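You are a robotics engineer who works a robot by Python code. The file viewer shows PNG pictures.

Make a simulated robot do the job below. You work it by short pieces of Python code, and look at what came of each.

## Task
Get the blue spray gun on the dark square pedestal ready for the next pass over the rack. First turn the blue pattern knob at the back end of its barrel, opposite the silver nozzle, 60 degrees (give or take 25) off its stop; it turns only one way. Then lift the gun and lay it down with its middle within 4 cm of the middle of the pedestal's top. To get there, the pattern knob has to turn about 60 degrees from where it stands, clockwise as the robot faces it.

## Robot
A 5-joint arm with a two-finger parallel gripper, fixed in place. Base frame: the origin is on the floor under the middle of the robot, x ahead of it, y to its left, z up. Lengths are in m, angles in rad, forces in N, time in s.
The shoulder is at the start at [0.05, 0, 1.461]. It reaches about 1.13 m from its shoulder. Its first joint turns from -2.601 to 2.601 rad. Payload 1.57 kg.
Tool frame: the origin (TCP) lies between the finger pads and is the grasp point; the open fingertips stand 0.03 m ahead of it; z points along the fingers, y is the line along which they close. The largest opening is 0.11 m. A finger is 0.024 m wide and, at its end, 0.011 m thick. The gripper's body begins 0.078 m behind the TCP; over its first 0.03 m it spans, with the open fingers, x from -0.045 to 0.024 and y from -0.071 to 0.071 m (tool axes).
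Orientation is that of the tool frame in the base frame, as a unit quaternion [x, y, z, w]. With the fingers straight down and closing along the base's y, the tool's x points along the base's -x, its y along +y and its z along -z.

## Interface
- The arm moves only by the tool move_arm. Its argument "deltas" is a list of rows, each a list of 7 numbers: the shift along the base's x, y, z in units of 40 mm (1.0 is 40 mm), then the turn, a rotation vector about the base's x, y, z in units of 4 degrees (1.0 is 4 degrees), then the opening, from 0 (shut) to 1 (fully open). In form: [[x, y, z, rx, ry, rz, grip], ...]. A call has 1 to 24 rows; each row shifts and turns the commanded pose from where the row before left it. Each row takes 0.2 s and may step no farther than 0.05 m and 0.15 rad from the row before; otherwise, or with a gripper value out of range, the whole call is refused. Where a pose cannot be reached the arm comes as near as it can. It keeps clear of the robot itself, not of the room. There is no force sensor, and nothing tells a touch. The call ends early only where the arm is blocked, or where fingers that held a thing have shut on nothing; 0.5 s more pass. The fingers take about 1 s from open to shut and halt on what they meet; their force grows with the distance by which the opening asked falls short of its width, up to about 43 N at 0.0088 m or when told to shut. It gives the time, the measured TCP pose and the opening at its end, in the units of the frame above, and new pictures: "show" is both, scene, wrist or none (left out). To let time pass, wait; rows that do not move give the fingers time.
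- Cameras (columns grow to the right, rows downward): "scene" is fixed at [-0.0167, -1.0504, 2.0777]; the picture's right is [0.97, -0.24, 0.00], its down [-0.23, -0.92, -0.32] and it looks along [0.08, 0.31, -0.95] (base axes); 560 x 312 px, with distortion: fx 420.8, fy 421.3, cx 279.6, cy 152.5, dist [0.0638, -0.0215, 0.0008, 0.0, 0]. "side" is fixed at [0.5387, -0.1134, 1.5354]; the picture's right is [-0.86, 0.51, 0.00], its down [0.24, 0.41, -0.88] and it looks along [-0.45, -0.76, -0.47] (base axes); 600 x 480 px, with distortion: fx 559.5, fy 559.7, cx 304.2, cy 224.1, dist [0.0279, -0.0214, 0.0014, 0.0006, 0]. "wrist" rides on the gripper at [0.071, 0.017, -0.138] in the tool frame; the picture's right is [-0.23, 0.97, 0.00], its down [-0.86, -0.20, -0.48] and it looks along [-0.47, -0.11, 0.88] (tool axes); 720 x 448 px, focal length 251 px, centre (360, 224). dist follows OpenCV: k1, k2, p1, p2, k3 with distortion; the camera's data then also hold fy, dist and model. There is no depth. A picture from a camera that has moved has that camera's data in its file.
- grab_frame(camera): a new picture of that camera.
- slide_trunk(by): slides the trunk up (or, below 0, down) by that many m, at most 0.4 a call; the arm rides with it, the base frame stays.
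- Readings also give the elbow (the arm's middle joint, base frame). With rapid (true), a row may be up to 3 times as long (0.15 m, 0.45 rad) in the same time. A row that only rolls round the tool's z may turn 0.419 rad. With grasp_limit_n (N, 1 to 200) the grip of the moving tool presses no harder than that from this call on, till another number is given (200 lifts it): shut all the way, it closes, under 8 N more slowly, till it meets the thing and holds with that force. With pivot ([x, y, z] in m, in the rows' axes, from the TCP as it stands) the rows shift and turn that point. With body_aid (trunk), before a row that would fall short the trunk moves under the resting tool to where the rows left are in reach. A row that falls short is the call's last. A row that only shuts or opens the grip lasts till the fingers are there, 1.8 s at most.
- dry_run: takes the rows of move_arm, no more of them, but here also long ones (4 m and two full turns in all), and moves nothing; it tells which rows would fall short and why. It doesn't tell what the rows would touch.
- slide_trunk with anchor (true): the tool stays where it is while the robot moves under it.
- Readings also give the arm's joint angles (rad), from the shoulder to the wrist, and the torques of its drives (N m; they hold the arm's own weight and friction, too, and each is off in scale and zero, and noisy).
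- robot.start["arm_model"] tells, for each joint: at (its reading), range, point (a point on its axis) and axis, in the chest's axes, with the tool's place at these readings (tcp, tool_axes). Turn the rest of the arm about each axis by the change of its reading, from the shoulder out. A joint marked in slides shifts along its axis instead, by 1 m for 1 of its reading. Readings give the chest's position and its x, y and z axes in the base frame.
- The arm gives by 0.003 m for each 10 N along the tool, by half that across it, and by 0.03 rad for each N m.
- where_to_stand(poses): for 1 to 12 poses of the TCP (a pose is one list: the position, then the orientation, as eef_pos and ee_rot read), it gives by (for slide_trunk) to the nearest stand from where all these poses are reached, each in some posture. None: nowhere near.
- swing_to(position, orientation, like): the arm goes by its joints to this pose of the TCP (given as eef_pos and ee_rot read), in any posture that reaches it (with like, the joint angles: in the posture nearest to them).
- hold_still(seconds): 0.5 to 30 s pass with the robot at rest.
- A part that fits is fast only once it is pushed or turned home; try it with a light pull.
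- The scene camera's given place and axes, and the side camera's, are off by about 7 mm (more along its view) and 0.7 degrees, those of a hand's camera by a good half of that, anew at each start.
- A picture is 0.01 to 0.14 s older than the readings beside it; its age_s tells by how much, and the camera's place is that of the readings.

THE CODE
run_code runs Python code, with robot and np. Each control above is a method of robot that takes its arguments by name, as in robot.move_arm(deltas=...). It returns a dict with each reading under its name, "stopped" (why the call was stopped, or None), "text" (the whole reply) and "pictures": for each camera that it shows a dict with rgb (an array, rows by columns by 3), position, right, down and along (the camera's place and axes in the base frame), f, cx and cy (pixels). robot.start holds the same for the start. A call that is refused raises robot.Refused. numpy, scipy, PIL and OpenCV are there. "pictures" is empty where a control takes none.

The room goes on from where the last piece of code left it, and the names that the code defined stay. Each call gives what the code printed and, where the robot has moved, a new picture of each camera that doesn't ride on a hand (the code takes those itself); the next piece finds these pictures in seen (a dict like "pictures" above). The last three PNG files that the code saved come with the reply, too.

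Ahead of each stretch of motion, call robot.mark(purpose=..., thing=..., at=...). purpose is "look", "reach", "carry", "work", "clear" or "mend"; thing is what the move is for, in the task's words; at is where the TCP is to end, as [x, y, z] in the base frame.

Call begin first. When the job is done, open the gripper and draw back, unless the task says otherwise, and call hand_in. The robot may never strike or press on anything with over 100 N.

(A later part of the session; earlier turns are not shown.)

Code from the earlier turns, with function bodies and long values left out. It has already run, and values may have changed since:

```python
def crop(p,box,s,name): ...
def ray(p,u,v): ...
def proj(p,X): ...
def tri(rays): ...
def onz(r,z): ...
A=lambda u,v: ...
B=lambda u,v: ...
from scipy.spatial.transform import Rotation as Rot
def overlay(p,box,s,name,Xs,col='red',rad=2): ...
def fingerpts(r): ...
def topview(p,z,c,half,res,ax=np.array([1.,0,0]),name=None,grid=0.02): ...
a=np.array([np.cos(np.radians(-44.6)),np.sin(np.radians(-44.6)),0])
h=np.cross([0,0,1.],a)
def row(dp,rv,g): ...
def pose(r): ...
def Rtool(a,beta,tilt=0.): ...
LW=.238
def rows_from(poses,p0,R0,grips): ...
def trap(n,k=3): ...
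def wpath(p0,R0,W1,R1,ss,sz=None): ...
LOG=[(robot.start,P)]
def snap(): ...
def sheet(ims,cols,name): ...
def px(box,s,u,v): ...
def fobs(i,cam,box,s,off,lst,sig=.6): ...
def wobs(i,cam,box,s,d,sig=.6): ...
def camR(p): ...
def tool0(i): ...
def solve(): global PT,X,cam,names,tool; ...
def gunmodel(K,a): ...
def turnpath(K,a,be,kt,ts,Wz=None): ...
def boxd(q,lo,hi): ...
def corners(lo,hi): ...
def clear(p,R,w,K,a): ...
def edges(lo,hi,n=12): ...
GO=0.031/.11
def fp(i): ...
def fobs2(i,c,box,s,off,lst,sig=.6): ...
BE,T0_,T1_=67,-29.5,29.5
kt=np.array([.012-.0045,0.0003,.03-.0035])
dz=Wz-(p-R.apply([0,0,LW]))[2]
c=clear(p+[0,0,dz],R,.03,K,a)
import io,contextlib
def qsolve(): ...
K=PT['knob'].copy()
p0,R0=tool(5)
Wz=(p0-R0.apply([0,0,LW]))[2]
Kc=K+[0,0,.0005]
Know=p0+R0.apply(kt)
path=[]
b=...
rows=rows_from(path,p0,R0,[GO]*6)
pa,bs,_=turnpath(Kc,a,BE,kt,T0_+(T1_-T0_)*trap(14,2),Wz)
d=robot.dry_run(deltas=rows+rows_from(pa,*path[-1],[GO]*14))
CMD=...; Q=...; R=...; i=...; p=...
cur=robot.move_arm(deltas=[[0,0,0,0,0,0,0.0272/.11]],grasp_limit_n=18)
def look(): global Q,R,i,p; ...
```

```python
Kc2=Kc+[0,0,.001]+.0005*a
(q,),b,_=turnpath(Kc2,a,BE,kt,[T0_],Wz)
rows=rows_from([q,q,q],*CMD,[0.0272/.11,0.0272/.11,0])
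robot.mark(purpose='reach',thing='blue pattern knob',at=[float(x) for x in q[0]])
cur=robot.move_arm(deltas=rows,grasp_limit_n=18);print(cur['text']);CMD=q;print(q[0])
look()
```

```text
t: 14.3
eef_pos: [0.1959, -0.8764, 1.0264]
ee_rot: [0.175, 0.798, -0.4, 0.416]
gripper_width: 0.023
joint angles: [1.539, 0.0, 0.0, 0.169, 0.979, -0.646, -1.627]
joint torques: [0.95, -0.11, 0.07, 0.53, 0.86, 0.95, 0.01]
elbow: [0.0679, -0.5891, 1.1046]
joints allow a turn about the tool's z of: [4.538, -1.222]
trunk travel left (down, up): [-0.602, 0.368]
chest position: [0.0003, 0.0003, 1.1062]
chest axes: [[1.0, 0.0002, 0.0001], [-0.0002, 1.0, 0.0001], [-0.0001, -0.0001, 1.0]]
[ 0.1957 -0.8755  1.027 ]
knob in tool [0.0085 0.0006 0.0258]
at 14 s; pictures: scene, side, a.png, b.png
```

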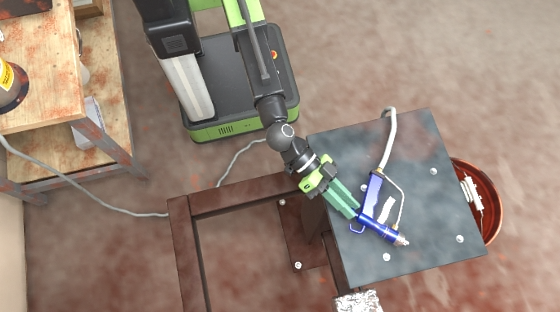

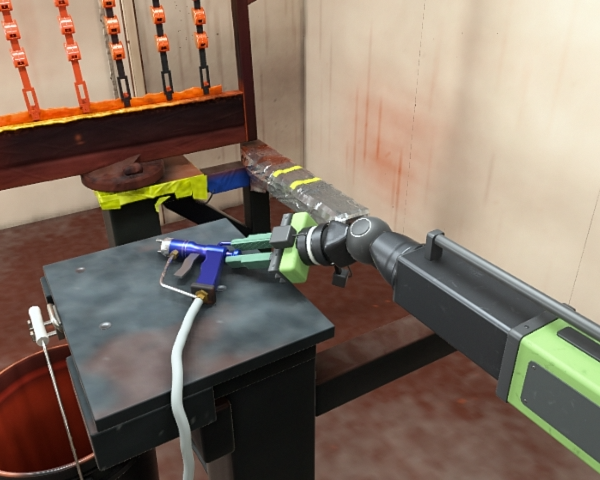

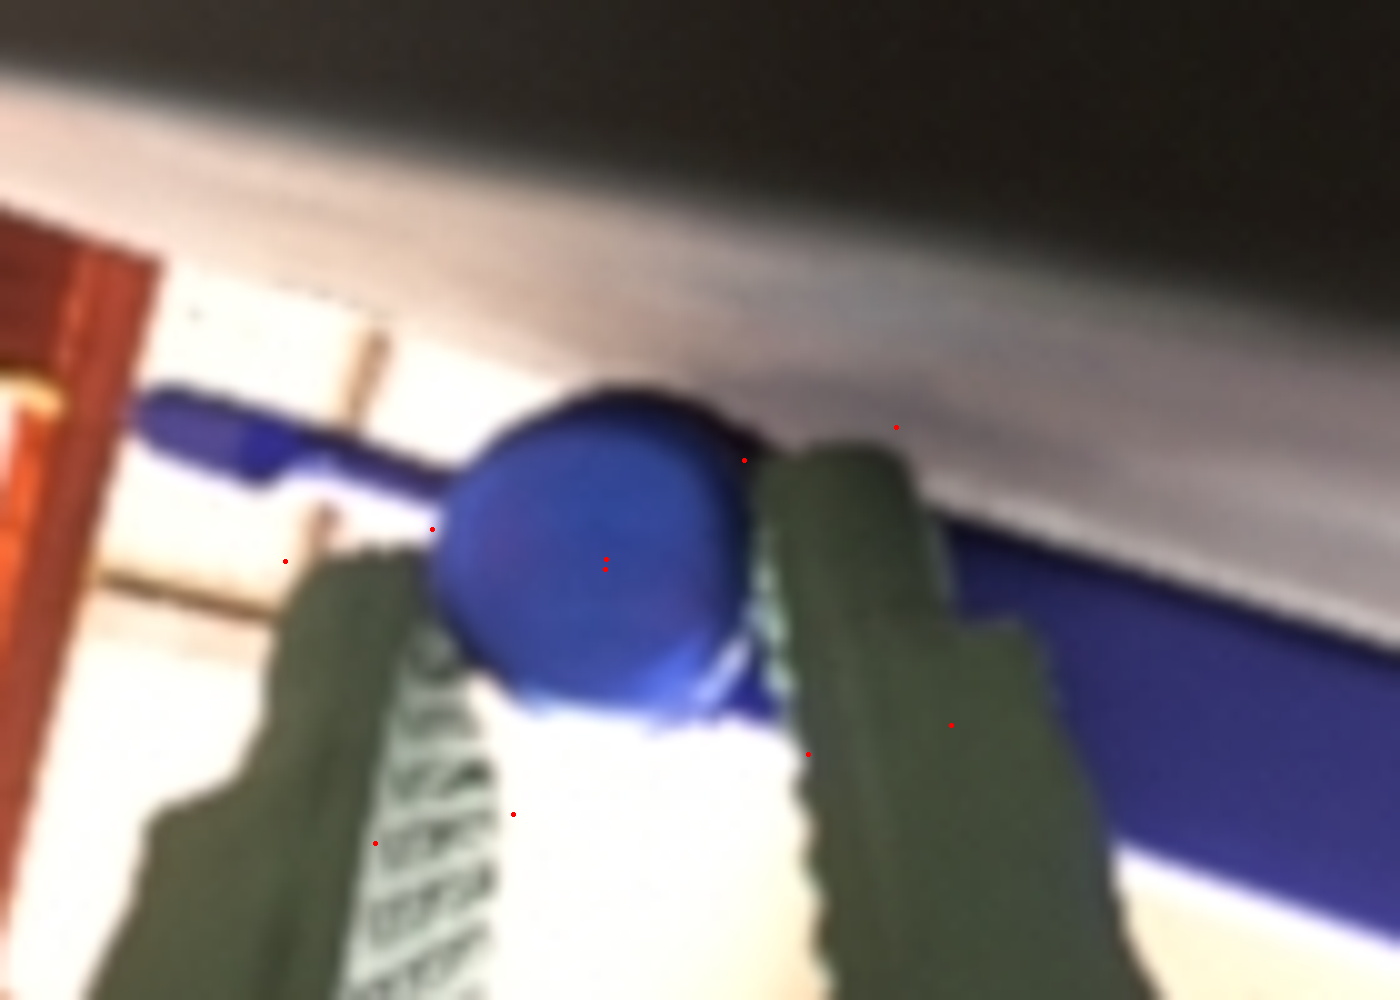

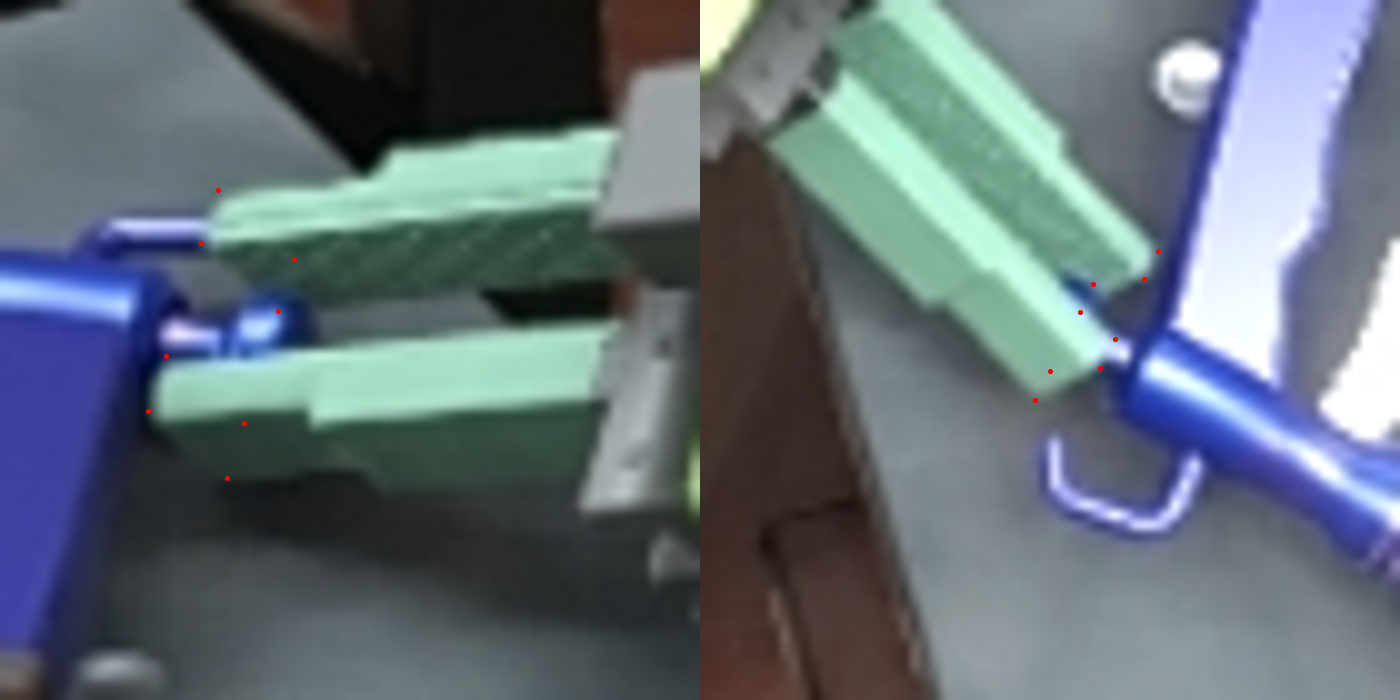

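```python
I_GRIP=i
ts=T0_+(12-T0_)*trap(10,2)
pa,bs,_=turnpath(Kc2,a,BE,kt,ts,Wz)
rows=rows_from(pa,*CMD,[0]*len(pa))
d=robot.dry_run(deltas=rows);print(d['text'])
if d['text'].startswith('every'):
    robot.mark(purpose='work',thing='blue pattern knob',at=[float(x) for x in pa[-1][0]])
    cur=robot.move_arm(deltas=rows);print(cur['text']);CMD=pa[-1];print(CMD[0],CMD[1].as_quat())
    look();crop(Q['wrist'],(0,0,720,448),2,'c.png')
```

```text
every row is in reach
t: 16.9
eef_pos: [0.1895, -0.8839, 1.0274]
ee_rot: [0.363, 0.731, -0.138, 0.562]
gripper_width: 0.023
joint angles: [1.616, 0.0, 0.0, 0.218, 1.154, -0.956, -1.1]
joint torques: [0.41, -0.1, 0.05, 0.43, 1.31, 0.35, 0.1]
elbow: [0.0206, -0.6402, 1.1086]
joints allow a turn about the tool's z of: [4.014, -1.92]
trunk travel left (down, up): [-0.602, 0.368]
chest position: [0.0003, 0.0002, 1.1062]
chest axes: [[1.0, 0.0001, 0.0002], [-0.0001, 1.0, 0.0002], [-0.0002, -0.0002, 1.0]]
[ 0.1868 -0.8833  1.0276] [ 0.3644  0.7302 -0.1377  0.5613]
knob in tool [ 0.0083 -0.0015  0.0254]
at 17 s; pictures: scene, side, a.png, b.png, c.png
```

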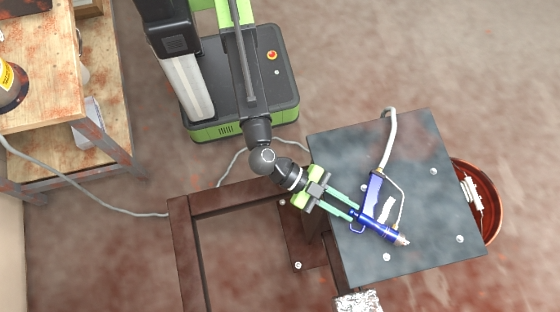

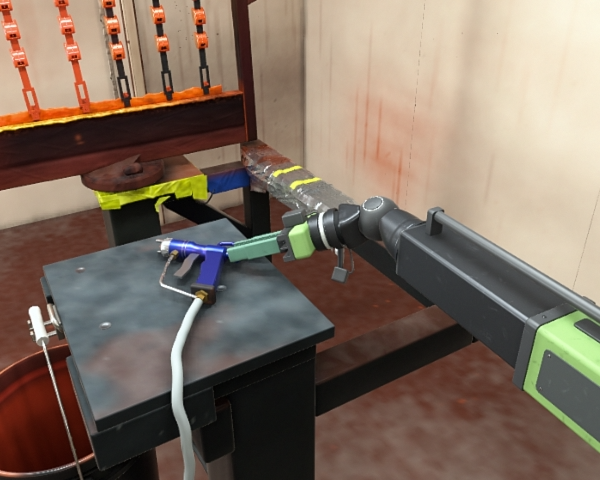

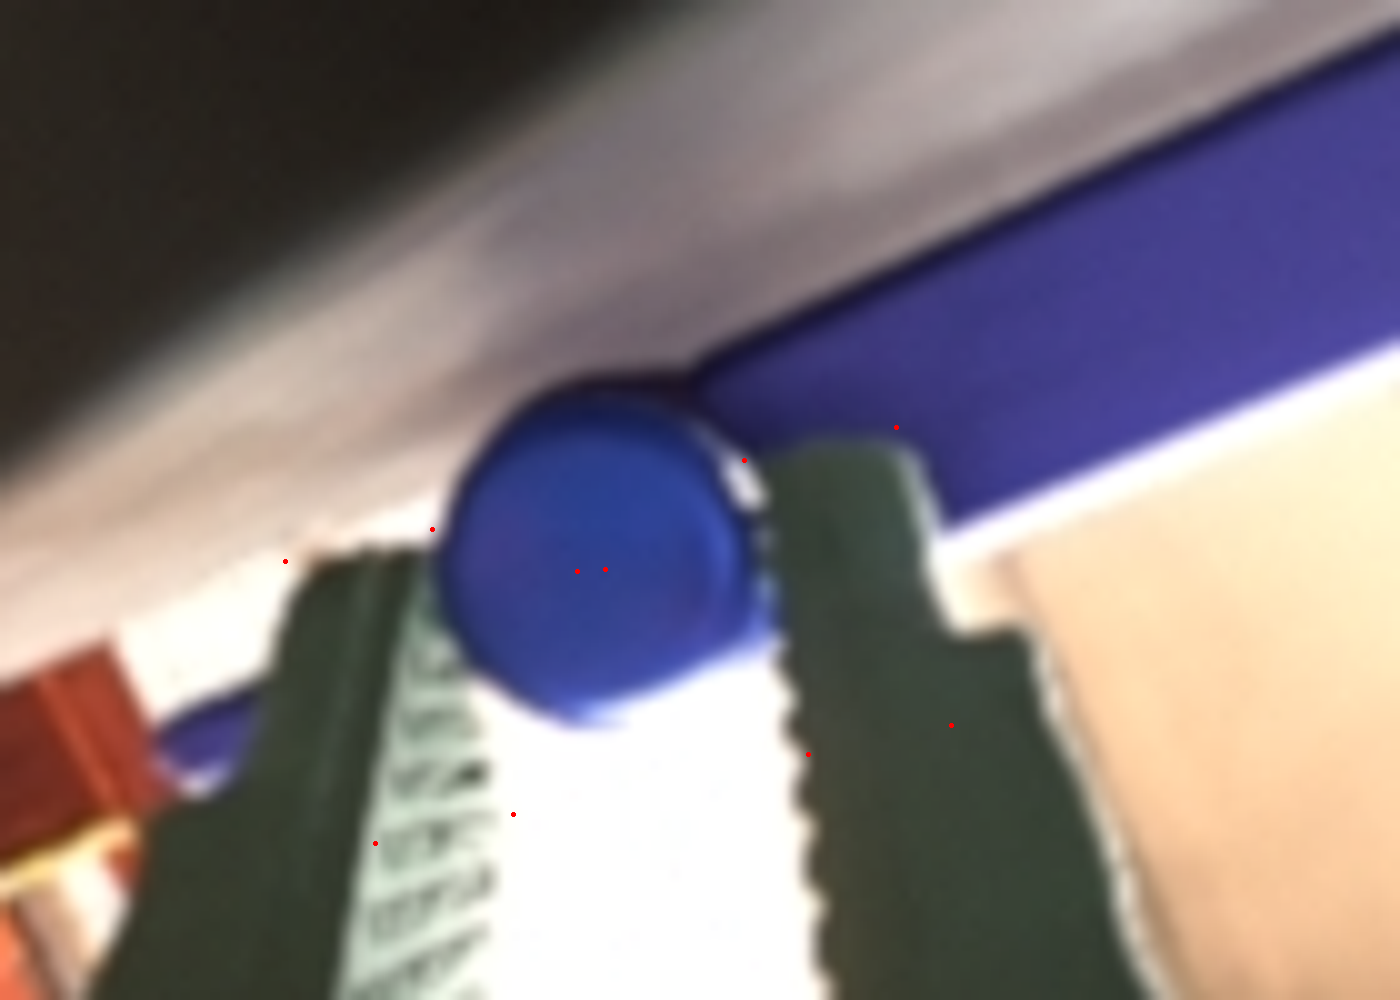

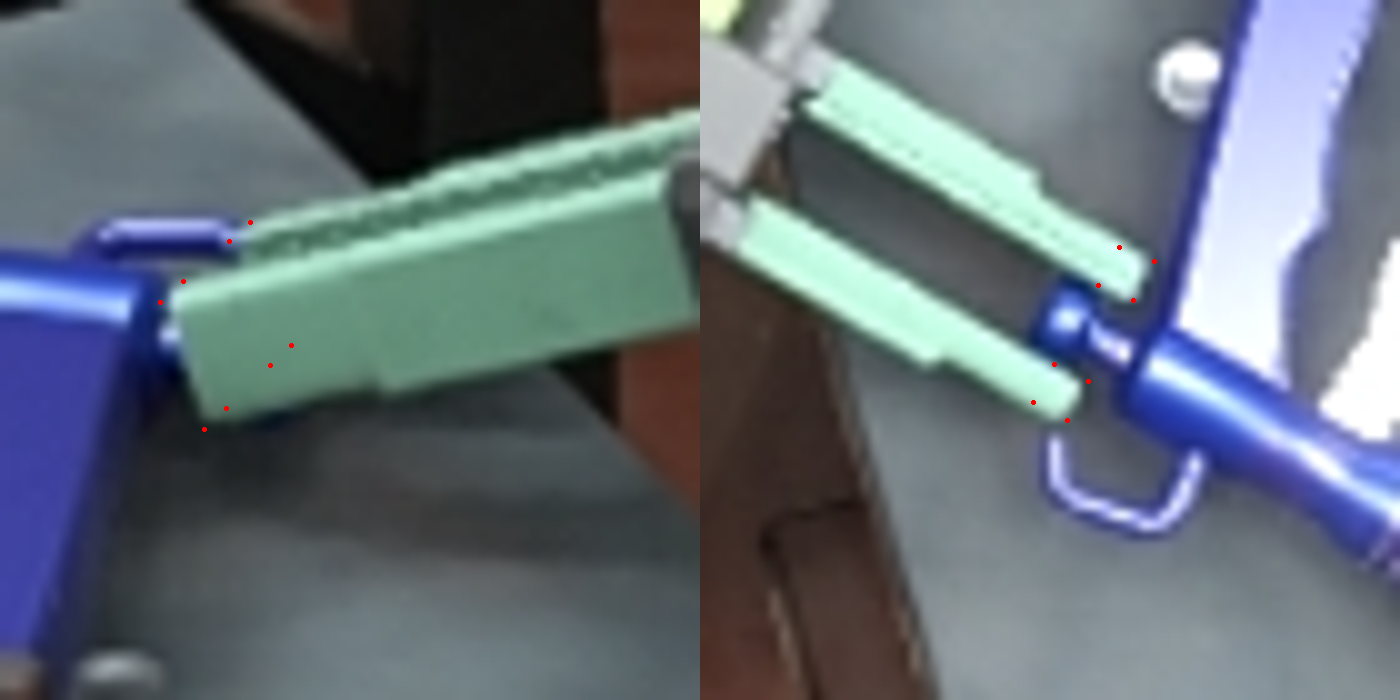

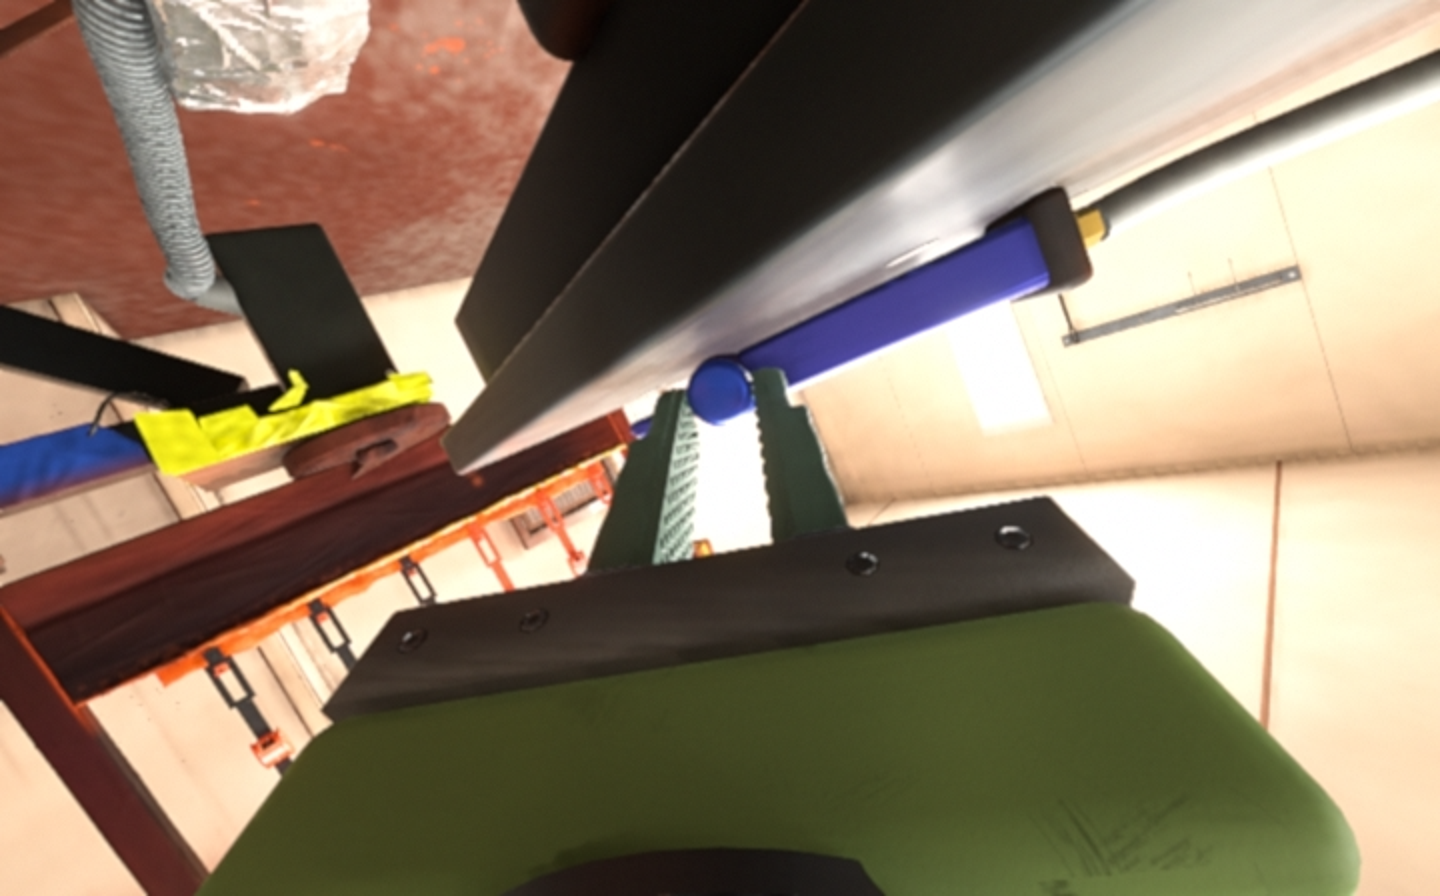

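```python
ss=trap(5,2);T1_=30
pa=[turnpath(Kc2+[0,0,.0008*s],a,BE,kt,[12+(T1_-12)*s],Wz)[0][0] for s in ss]
rows=rows_from(pa,*CMD,[0]*len(pa))
d=robot.dry_run(deltas=rows);print(d['text'])
if d['text'].startswith('every'):
    robot.mark(purpose='work',thing='blue pattern knob',at=[float(x) for x in pa[-1][0]])
    cur=robot.move_arm(deltas=rows);print(cur['text']);CMD=pa[-1];print(CMD[0],CMD[1].as_quat())
    look();crop(Q['wrist'],(0,0,720,448),2,'c.png')
    rv=(R*tool(I_GRIP)[1].inv()).as_rotvec();print('turn',np.degrees(rv@a),np.degrees(rv))
```

```text
every row is in reach
t: 18.3
eef_pos: [0.1849, -0.8875, 1.0275]
ee_rot: [0.435, 0.69, -0.004, 0.578]
gripper_width: 0.023
joint angles: [1.641, 0.0, 0.0, 0.248, 1.19, -1.1, -0.836]
joint torques: [1.03, -0.12, 0.06, 0.11, 1.5, 0.29, 0.12]
elbow: [-0.0, -0.6672, 1.1079]
joints allow a turn about the tool's z of: [3.84, -2.094]
trunk travel left (down, up): [-0.602, 0.368]
chest position: [0.0003, 0.0002, 1.1062]
chest axes: [[1.0, 0.0001, 0.0002], [-0.0001, 1.0, 0.0002], [-0.0002, -0.0002, 1.0]]
[ 0.1838 -0.8876  1.0274] [ 0.4378  0.689  -0.0042  0.5776]
knob in tool [ 0.0089 -0.0021  0.0265]
turn 59.346966511461815 [ 42.1936 -41.7345   0.2625]
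at 18 s; pictures: scene, side, a.png, b.png, c.png
```

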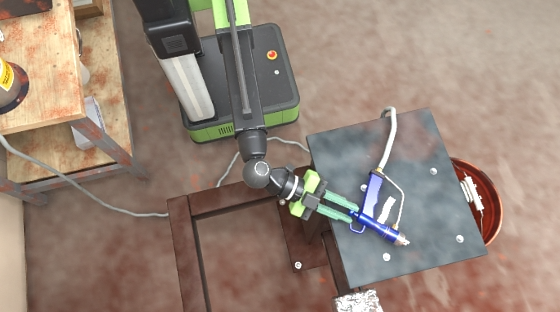

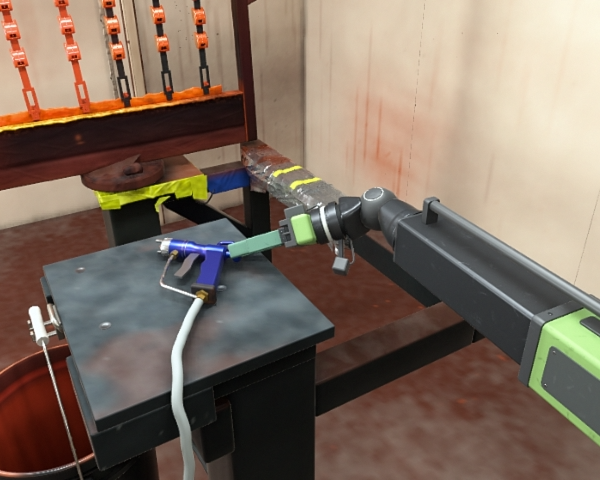

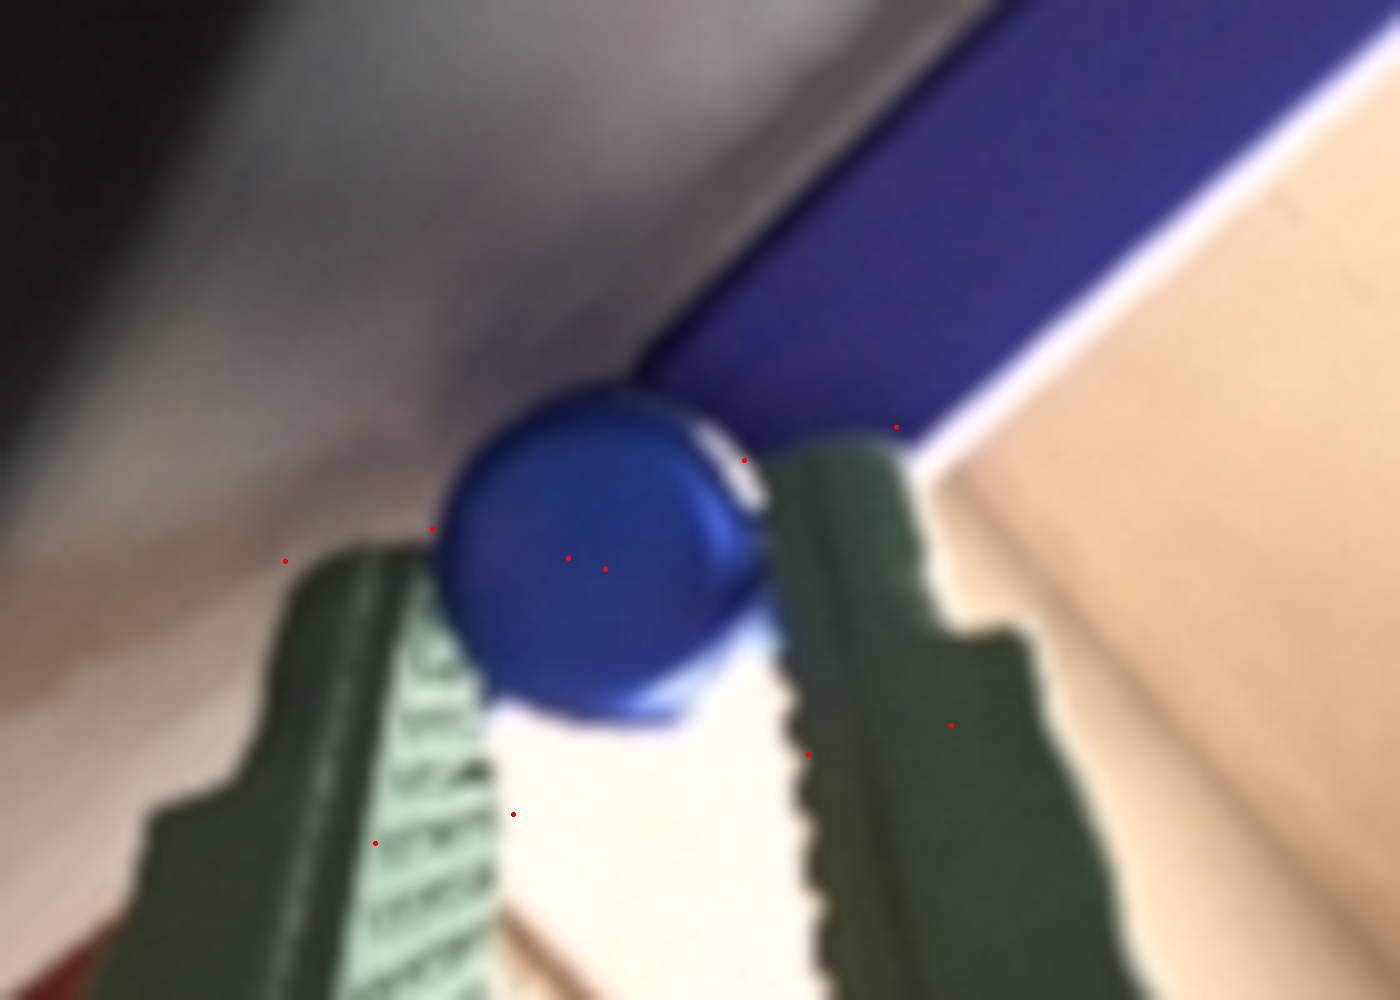

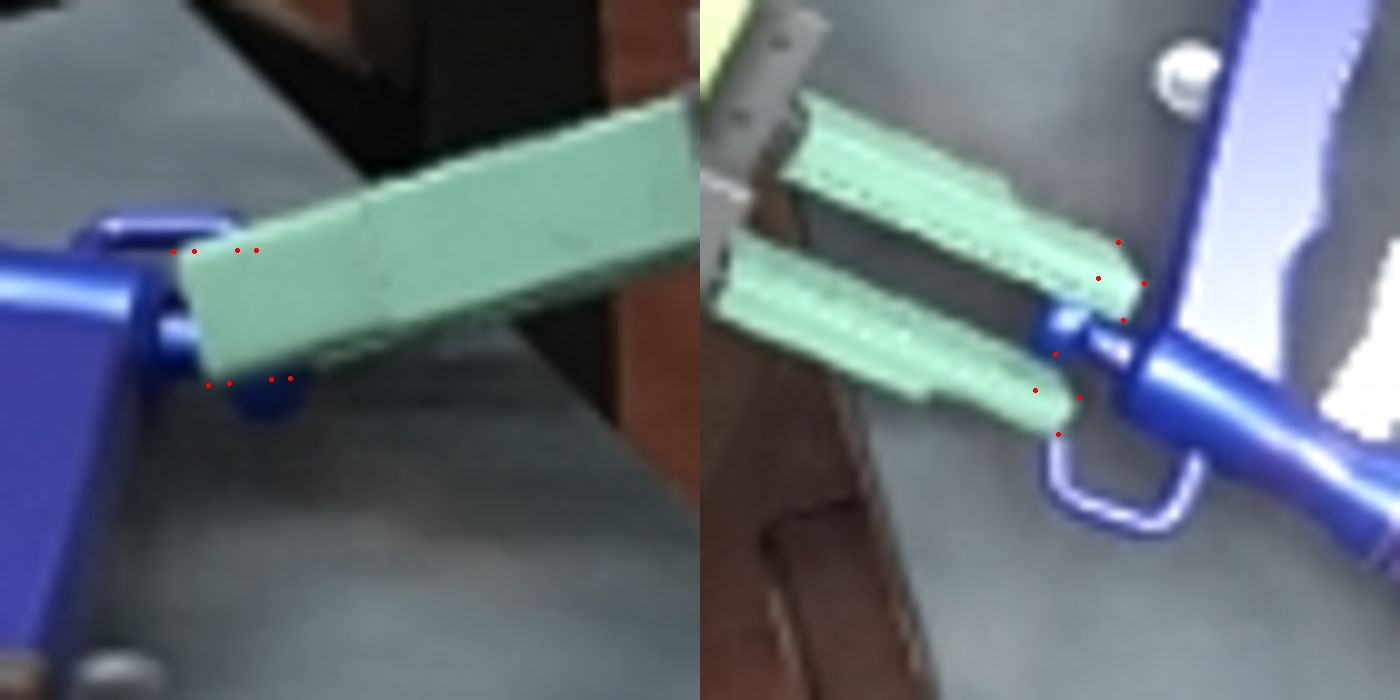

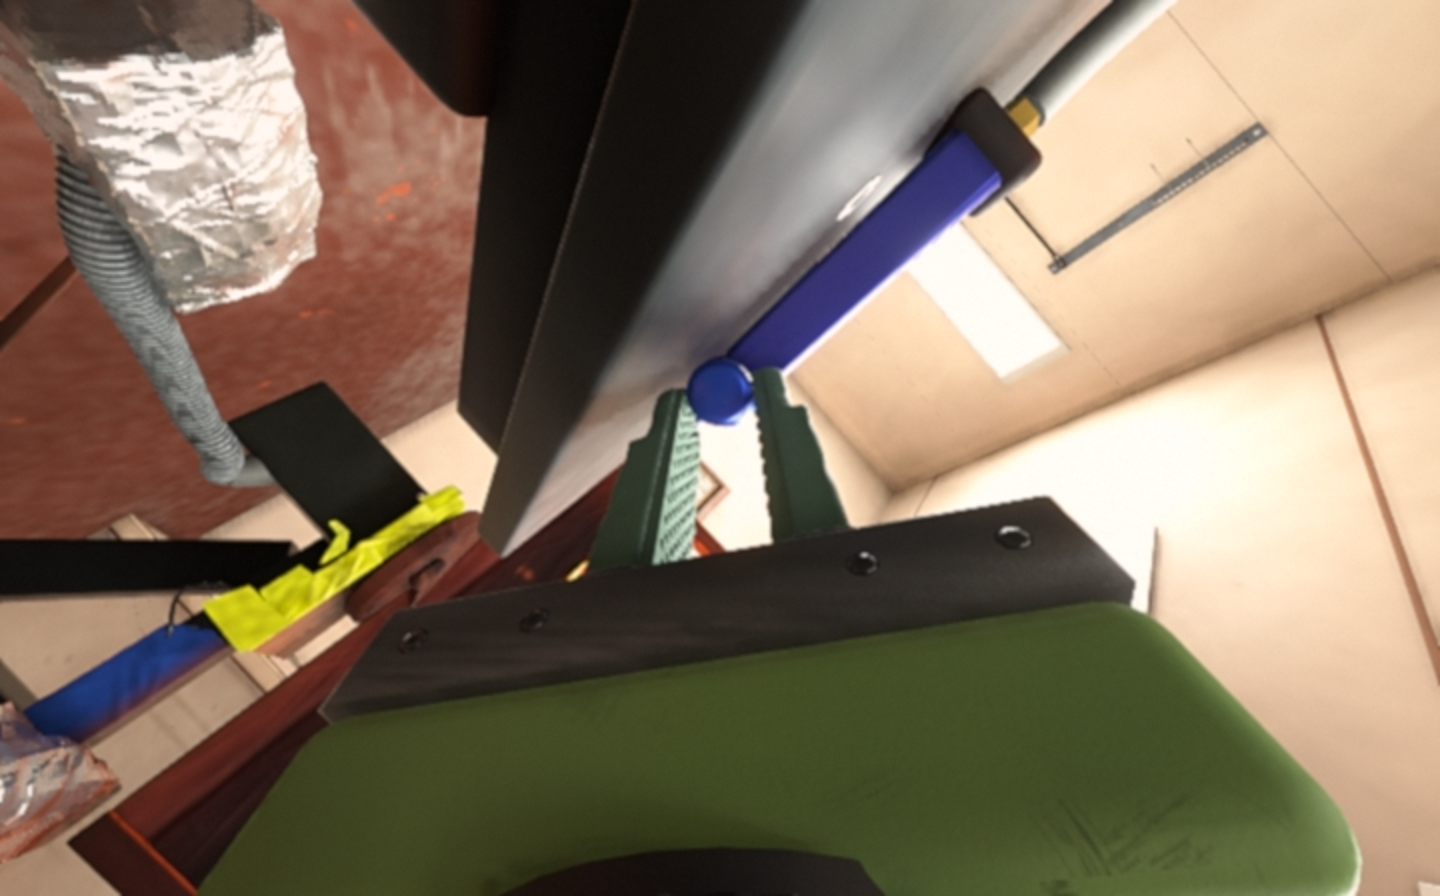

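```python
Ke=Kc2+[0,0,.0008];zt=CMD[1].apply([0,0,1.])
offs=[0*a,-.003*a,-.009*a,-.011*a-.008*zt,-.011*a-.02*zt,-.011*a-.027*zt]
pa=[turnpath(Ke+o,a,BE,kt,[T1_],Wz)[0][0] for o in offs]
g=.0285/.11
rows=rows_from(pa,*CMD,[g,g,g,g,g,.036/.11]);rows[0][:6]=[0]*6
d=robot.dry_run(deltas=rows);print(d['text'])
if d['text'].startswith('every'):
    robot.mark(purpose='clear',thing='blue pattern knob',at=[float(x) for x in pa[-1][0]])
    cur=robot.move_arm(deltas=rows);print(cur['text']);CMD=pa[-1];print(CMD[0],CMD[1].as_quat())
    look()
    sheet([topview(cam(i,c),K[2]+.013,K+.06*a+.06*h,.1,.00025,a,grid=.01) for c in('scene','side')],2,'c.png')
```

```text
every row is in reach
t: 20.2
eef_pos: [0.156, -0.8655, 1.0364]
ee_rot: [0.435, 0.677, -0.012, 0.594]
gripper_width: 0.0357
joint angles: [1.682, 0.0, 0.0, 0.223, 1.236, -1.114, -0.867]
joint torques: [0.54, -0.11, 0.07, 0.04, 1.09, 0.13, 0.02]
elbow: [-0.0215, -0.6389, 1.1088]
joints allow a turn about the tool's z of: [3.84, -2.094]
trunk travel left (down, up): [-0.602, 0.368]
chest position: [0.0002, 0.0004, 1.1062]
chest axes: [[1.0, 0.0001, 0.0002], [-0.0001, 1.0, 0.0], [-0.0002, 0.0, 1.0]]
[ 0.1544 -0.8652  1.0356] [ 0.4376  0.6765 -0.0135  0.5921]
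knob in tool [ 0.0073 -0.0016  0.063 ]
at 20 s; pictures: scene, side, a.png, b.png, c.png
```

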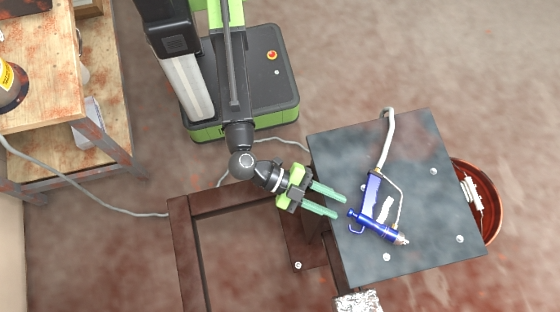

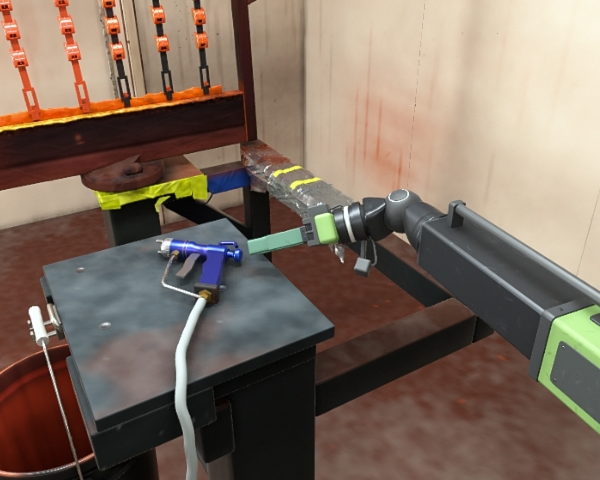

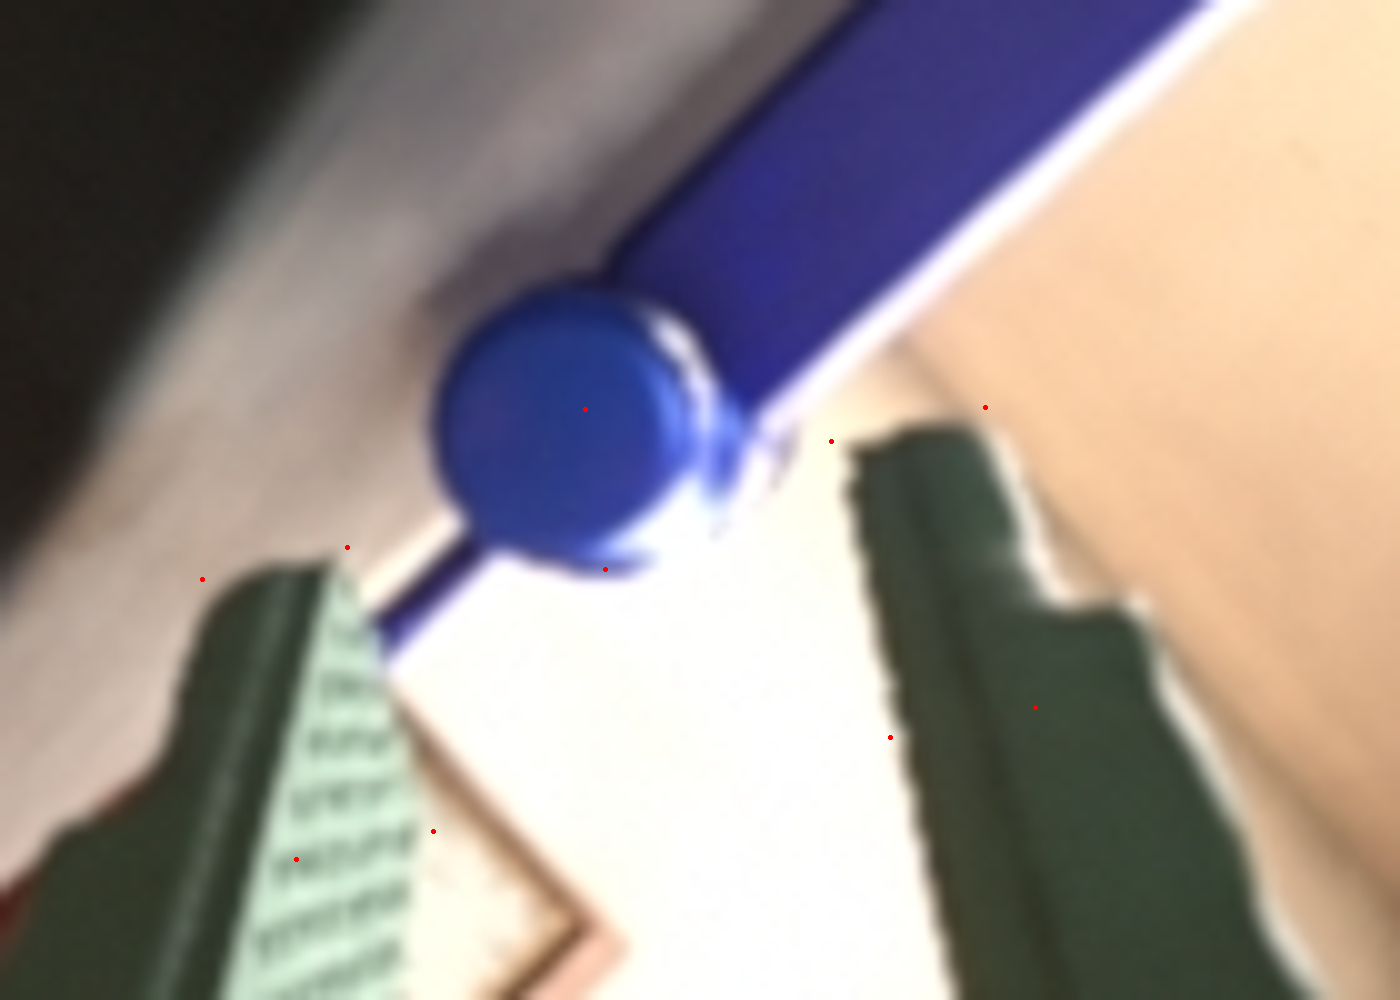

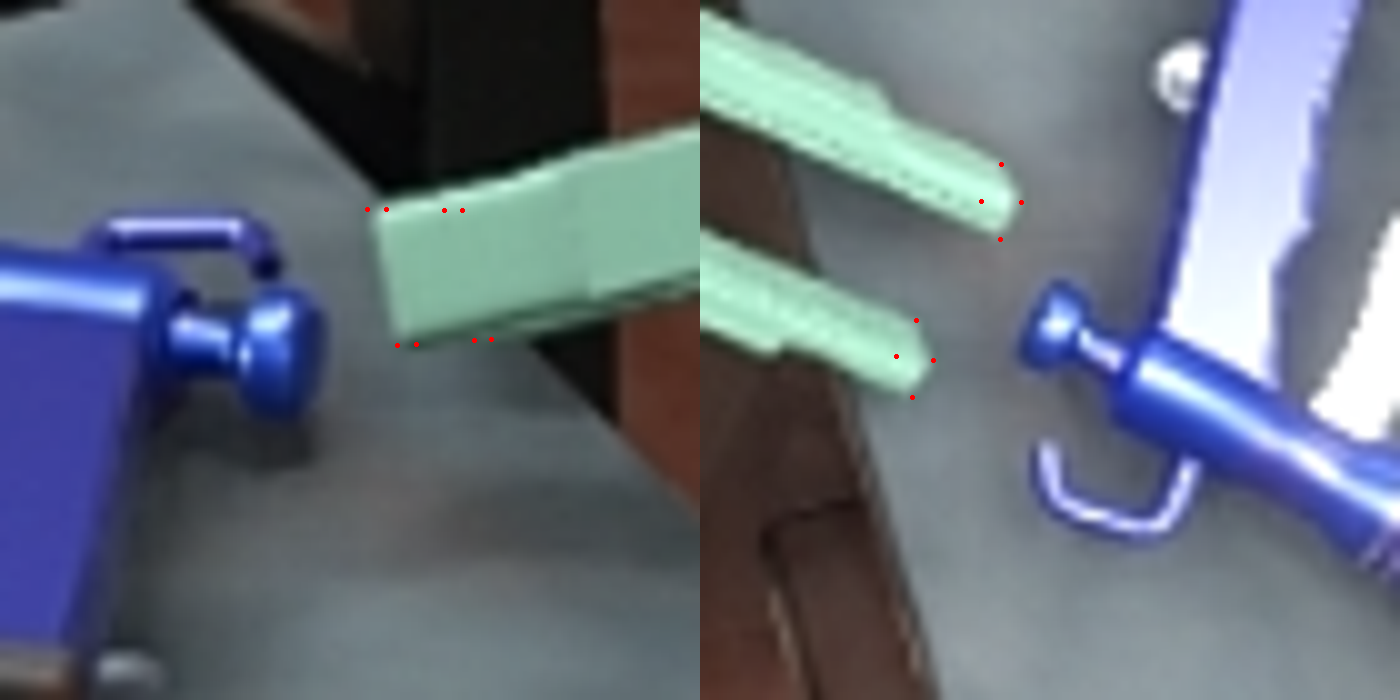

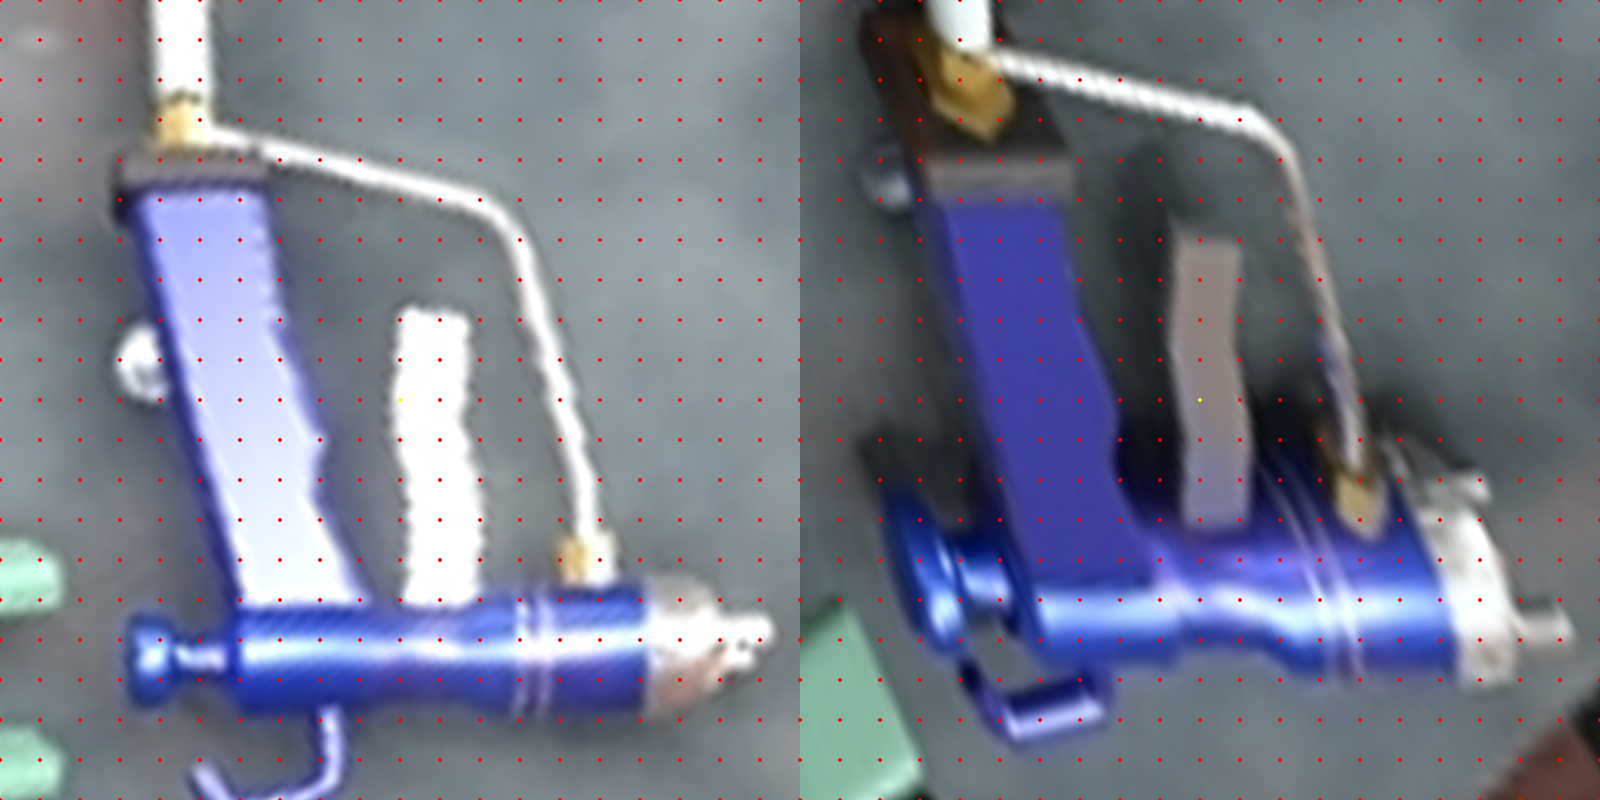

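```python
ang=np.radians(13.8);dh=-np.sin(ang)*a+np.cos(ang)*h;nh=np.cos(ang)*a+np.sin(ang)*h
Gp=K+.0203*a+.066*h;Gp[2]=1.030
Rh=Rot.from_matrix(np.c_[dh,np.cross([0,0,-1.],dh),[0,0,-1.]])
print(Gp,np.hypot(Gp[0]-.05,Gp[1]))
robot.mark(purpose='reach',thing='blue spray gun',at=[float(x) for x in CMD[0]+[0,0,.215]])
cur=robot.slide_trunk(by=.215);print(cur['text'])
Q=snap();p0,R0=tool0(len(LOG)-1)
W1=Gp.copy();W1[2]=(p0-R0.apply([0,0,LW]))[2]
ss=trap(16,3);path=wpath(p0,R0,W1,Rh,ss)
GH=.039/.11
rows=rows_from(path,p0,R0,[GH]*16)
print(np.linalg.norm(np.array(rows)[:,3:6],axis=1).max()*np.radians(4),path[-1][0])
d=robot.dry_run(deltas=rows);print(d['text'])
if d['text'].startswith('every'):
    robot.mark(purpose='reach',thing='blue spray gun',at=[float(x) for x in path[-1][0]])
    cur=robot.move_arm(deltas=rows);print(cur['text']);CMD=path[-1];print(CMD[0],CMD[1].as_quat())
    Q=snap();qsolve();i=len(LOG)-1;p,R=tool(i)
    F=fp(i);F2=F.copy();F2[:,2]=K[2]+.013
    overlay(cam(i,'wrist'),(200,40,520,280),5,'a.png',np.r_[F,F2])
    sheet([topview(cam(i,'wrist'),z,p,.06,.00015,nh,grid=.01) for z in(K[2]+.014,K[2]+.003)],2,'c.png')
```

```text
[ 0.2658 -0.8634  1.03  ] 0.8899309166128578
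t: 23.1
eef_pos: [0.1554, -0.8648, 1.2511]
ee_rot: [0.435, 0.678, -0.012, 0.593]
gripper_width: 0.0357
joint angles: [1.682, 0.0, 0.0, 0.223, 1.232, -1.114, -0.867]
joint torques: [-0.3, -0.11, 0.07, 0.04, 1.08, 0.16, 0.04]
elbow: [-0.0213, -0.6387, 1.3221]
trunk travel left (down, up): [-0.817, 0.153]
chest position: [-0.0004, 0.0002, 1.3216]
chest axes: [[1.0, 0.0001, 0.0003], [-0.0001, 1.0, 0.0001], [-0.0003, -0.0001, 1.0]]
0.11094326072767527 [ 0.2658 -0.8634  1.0838]
every row is in reach
t: 26.8
eef_pos: [0.2659, -0.8648, 1.0832]
ee_rot: [0.869, 0.494, -0.002, 0.0]
gripper_width: 0.0388
joint angles: [1.325, 0.0, 0.0, 0.37, -0.005, -1.569, 0.784]
joint torques: [-0.13, -0.11, 0.06, -0.04, -0.03, -0.11, 0.05]
elbow: [0.2418, -0.7674, 1.3224]
joints allow a turn about the tool's z of: [2.094, -3.665]
trunk travel left (down, up): [-0.817, 0.153]
chest position: [0.0002, 0.0, 1.3227]
chest axes: [[1.0, 0.0, 0.0002], [0.0, 1.0, 0.0], [-0.0002, 0.0, 1.0]]
[ 0.2658 -0.8634  1.0838] [-0.8695 -0.4939  0.      0.    ]
at 27 s; pictures: scene, side, a.png, c.png
```

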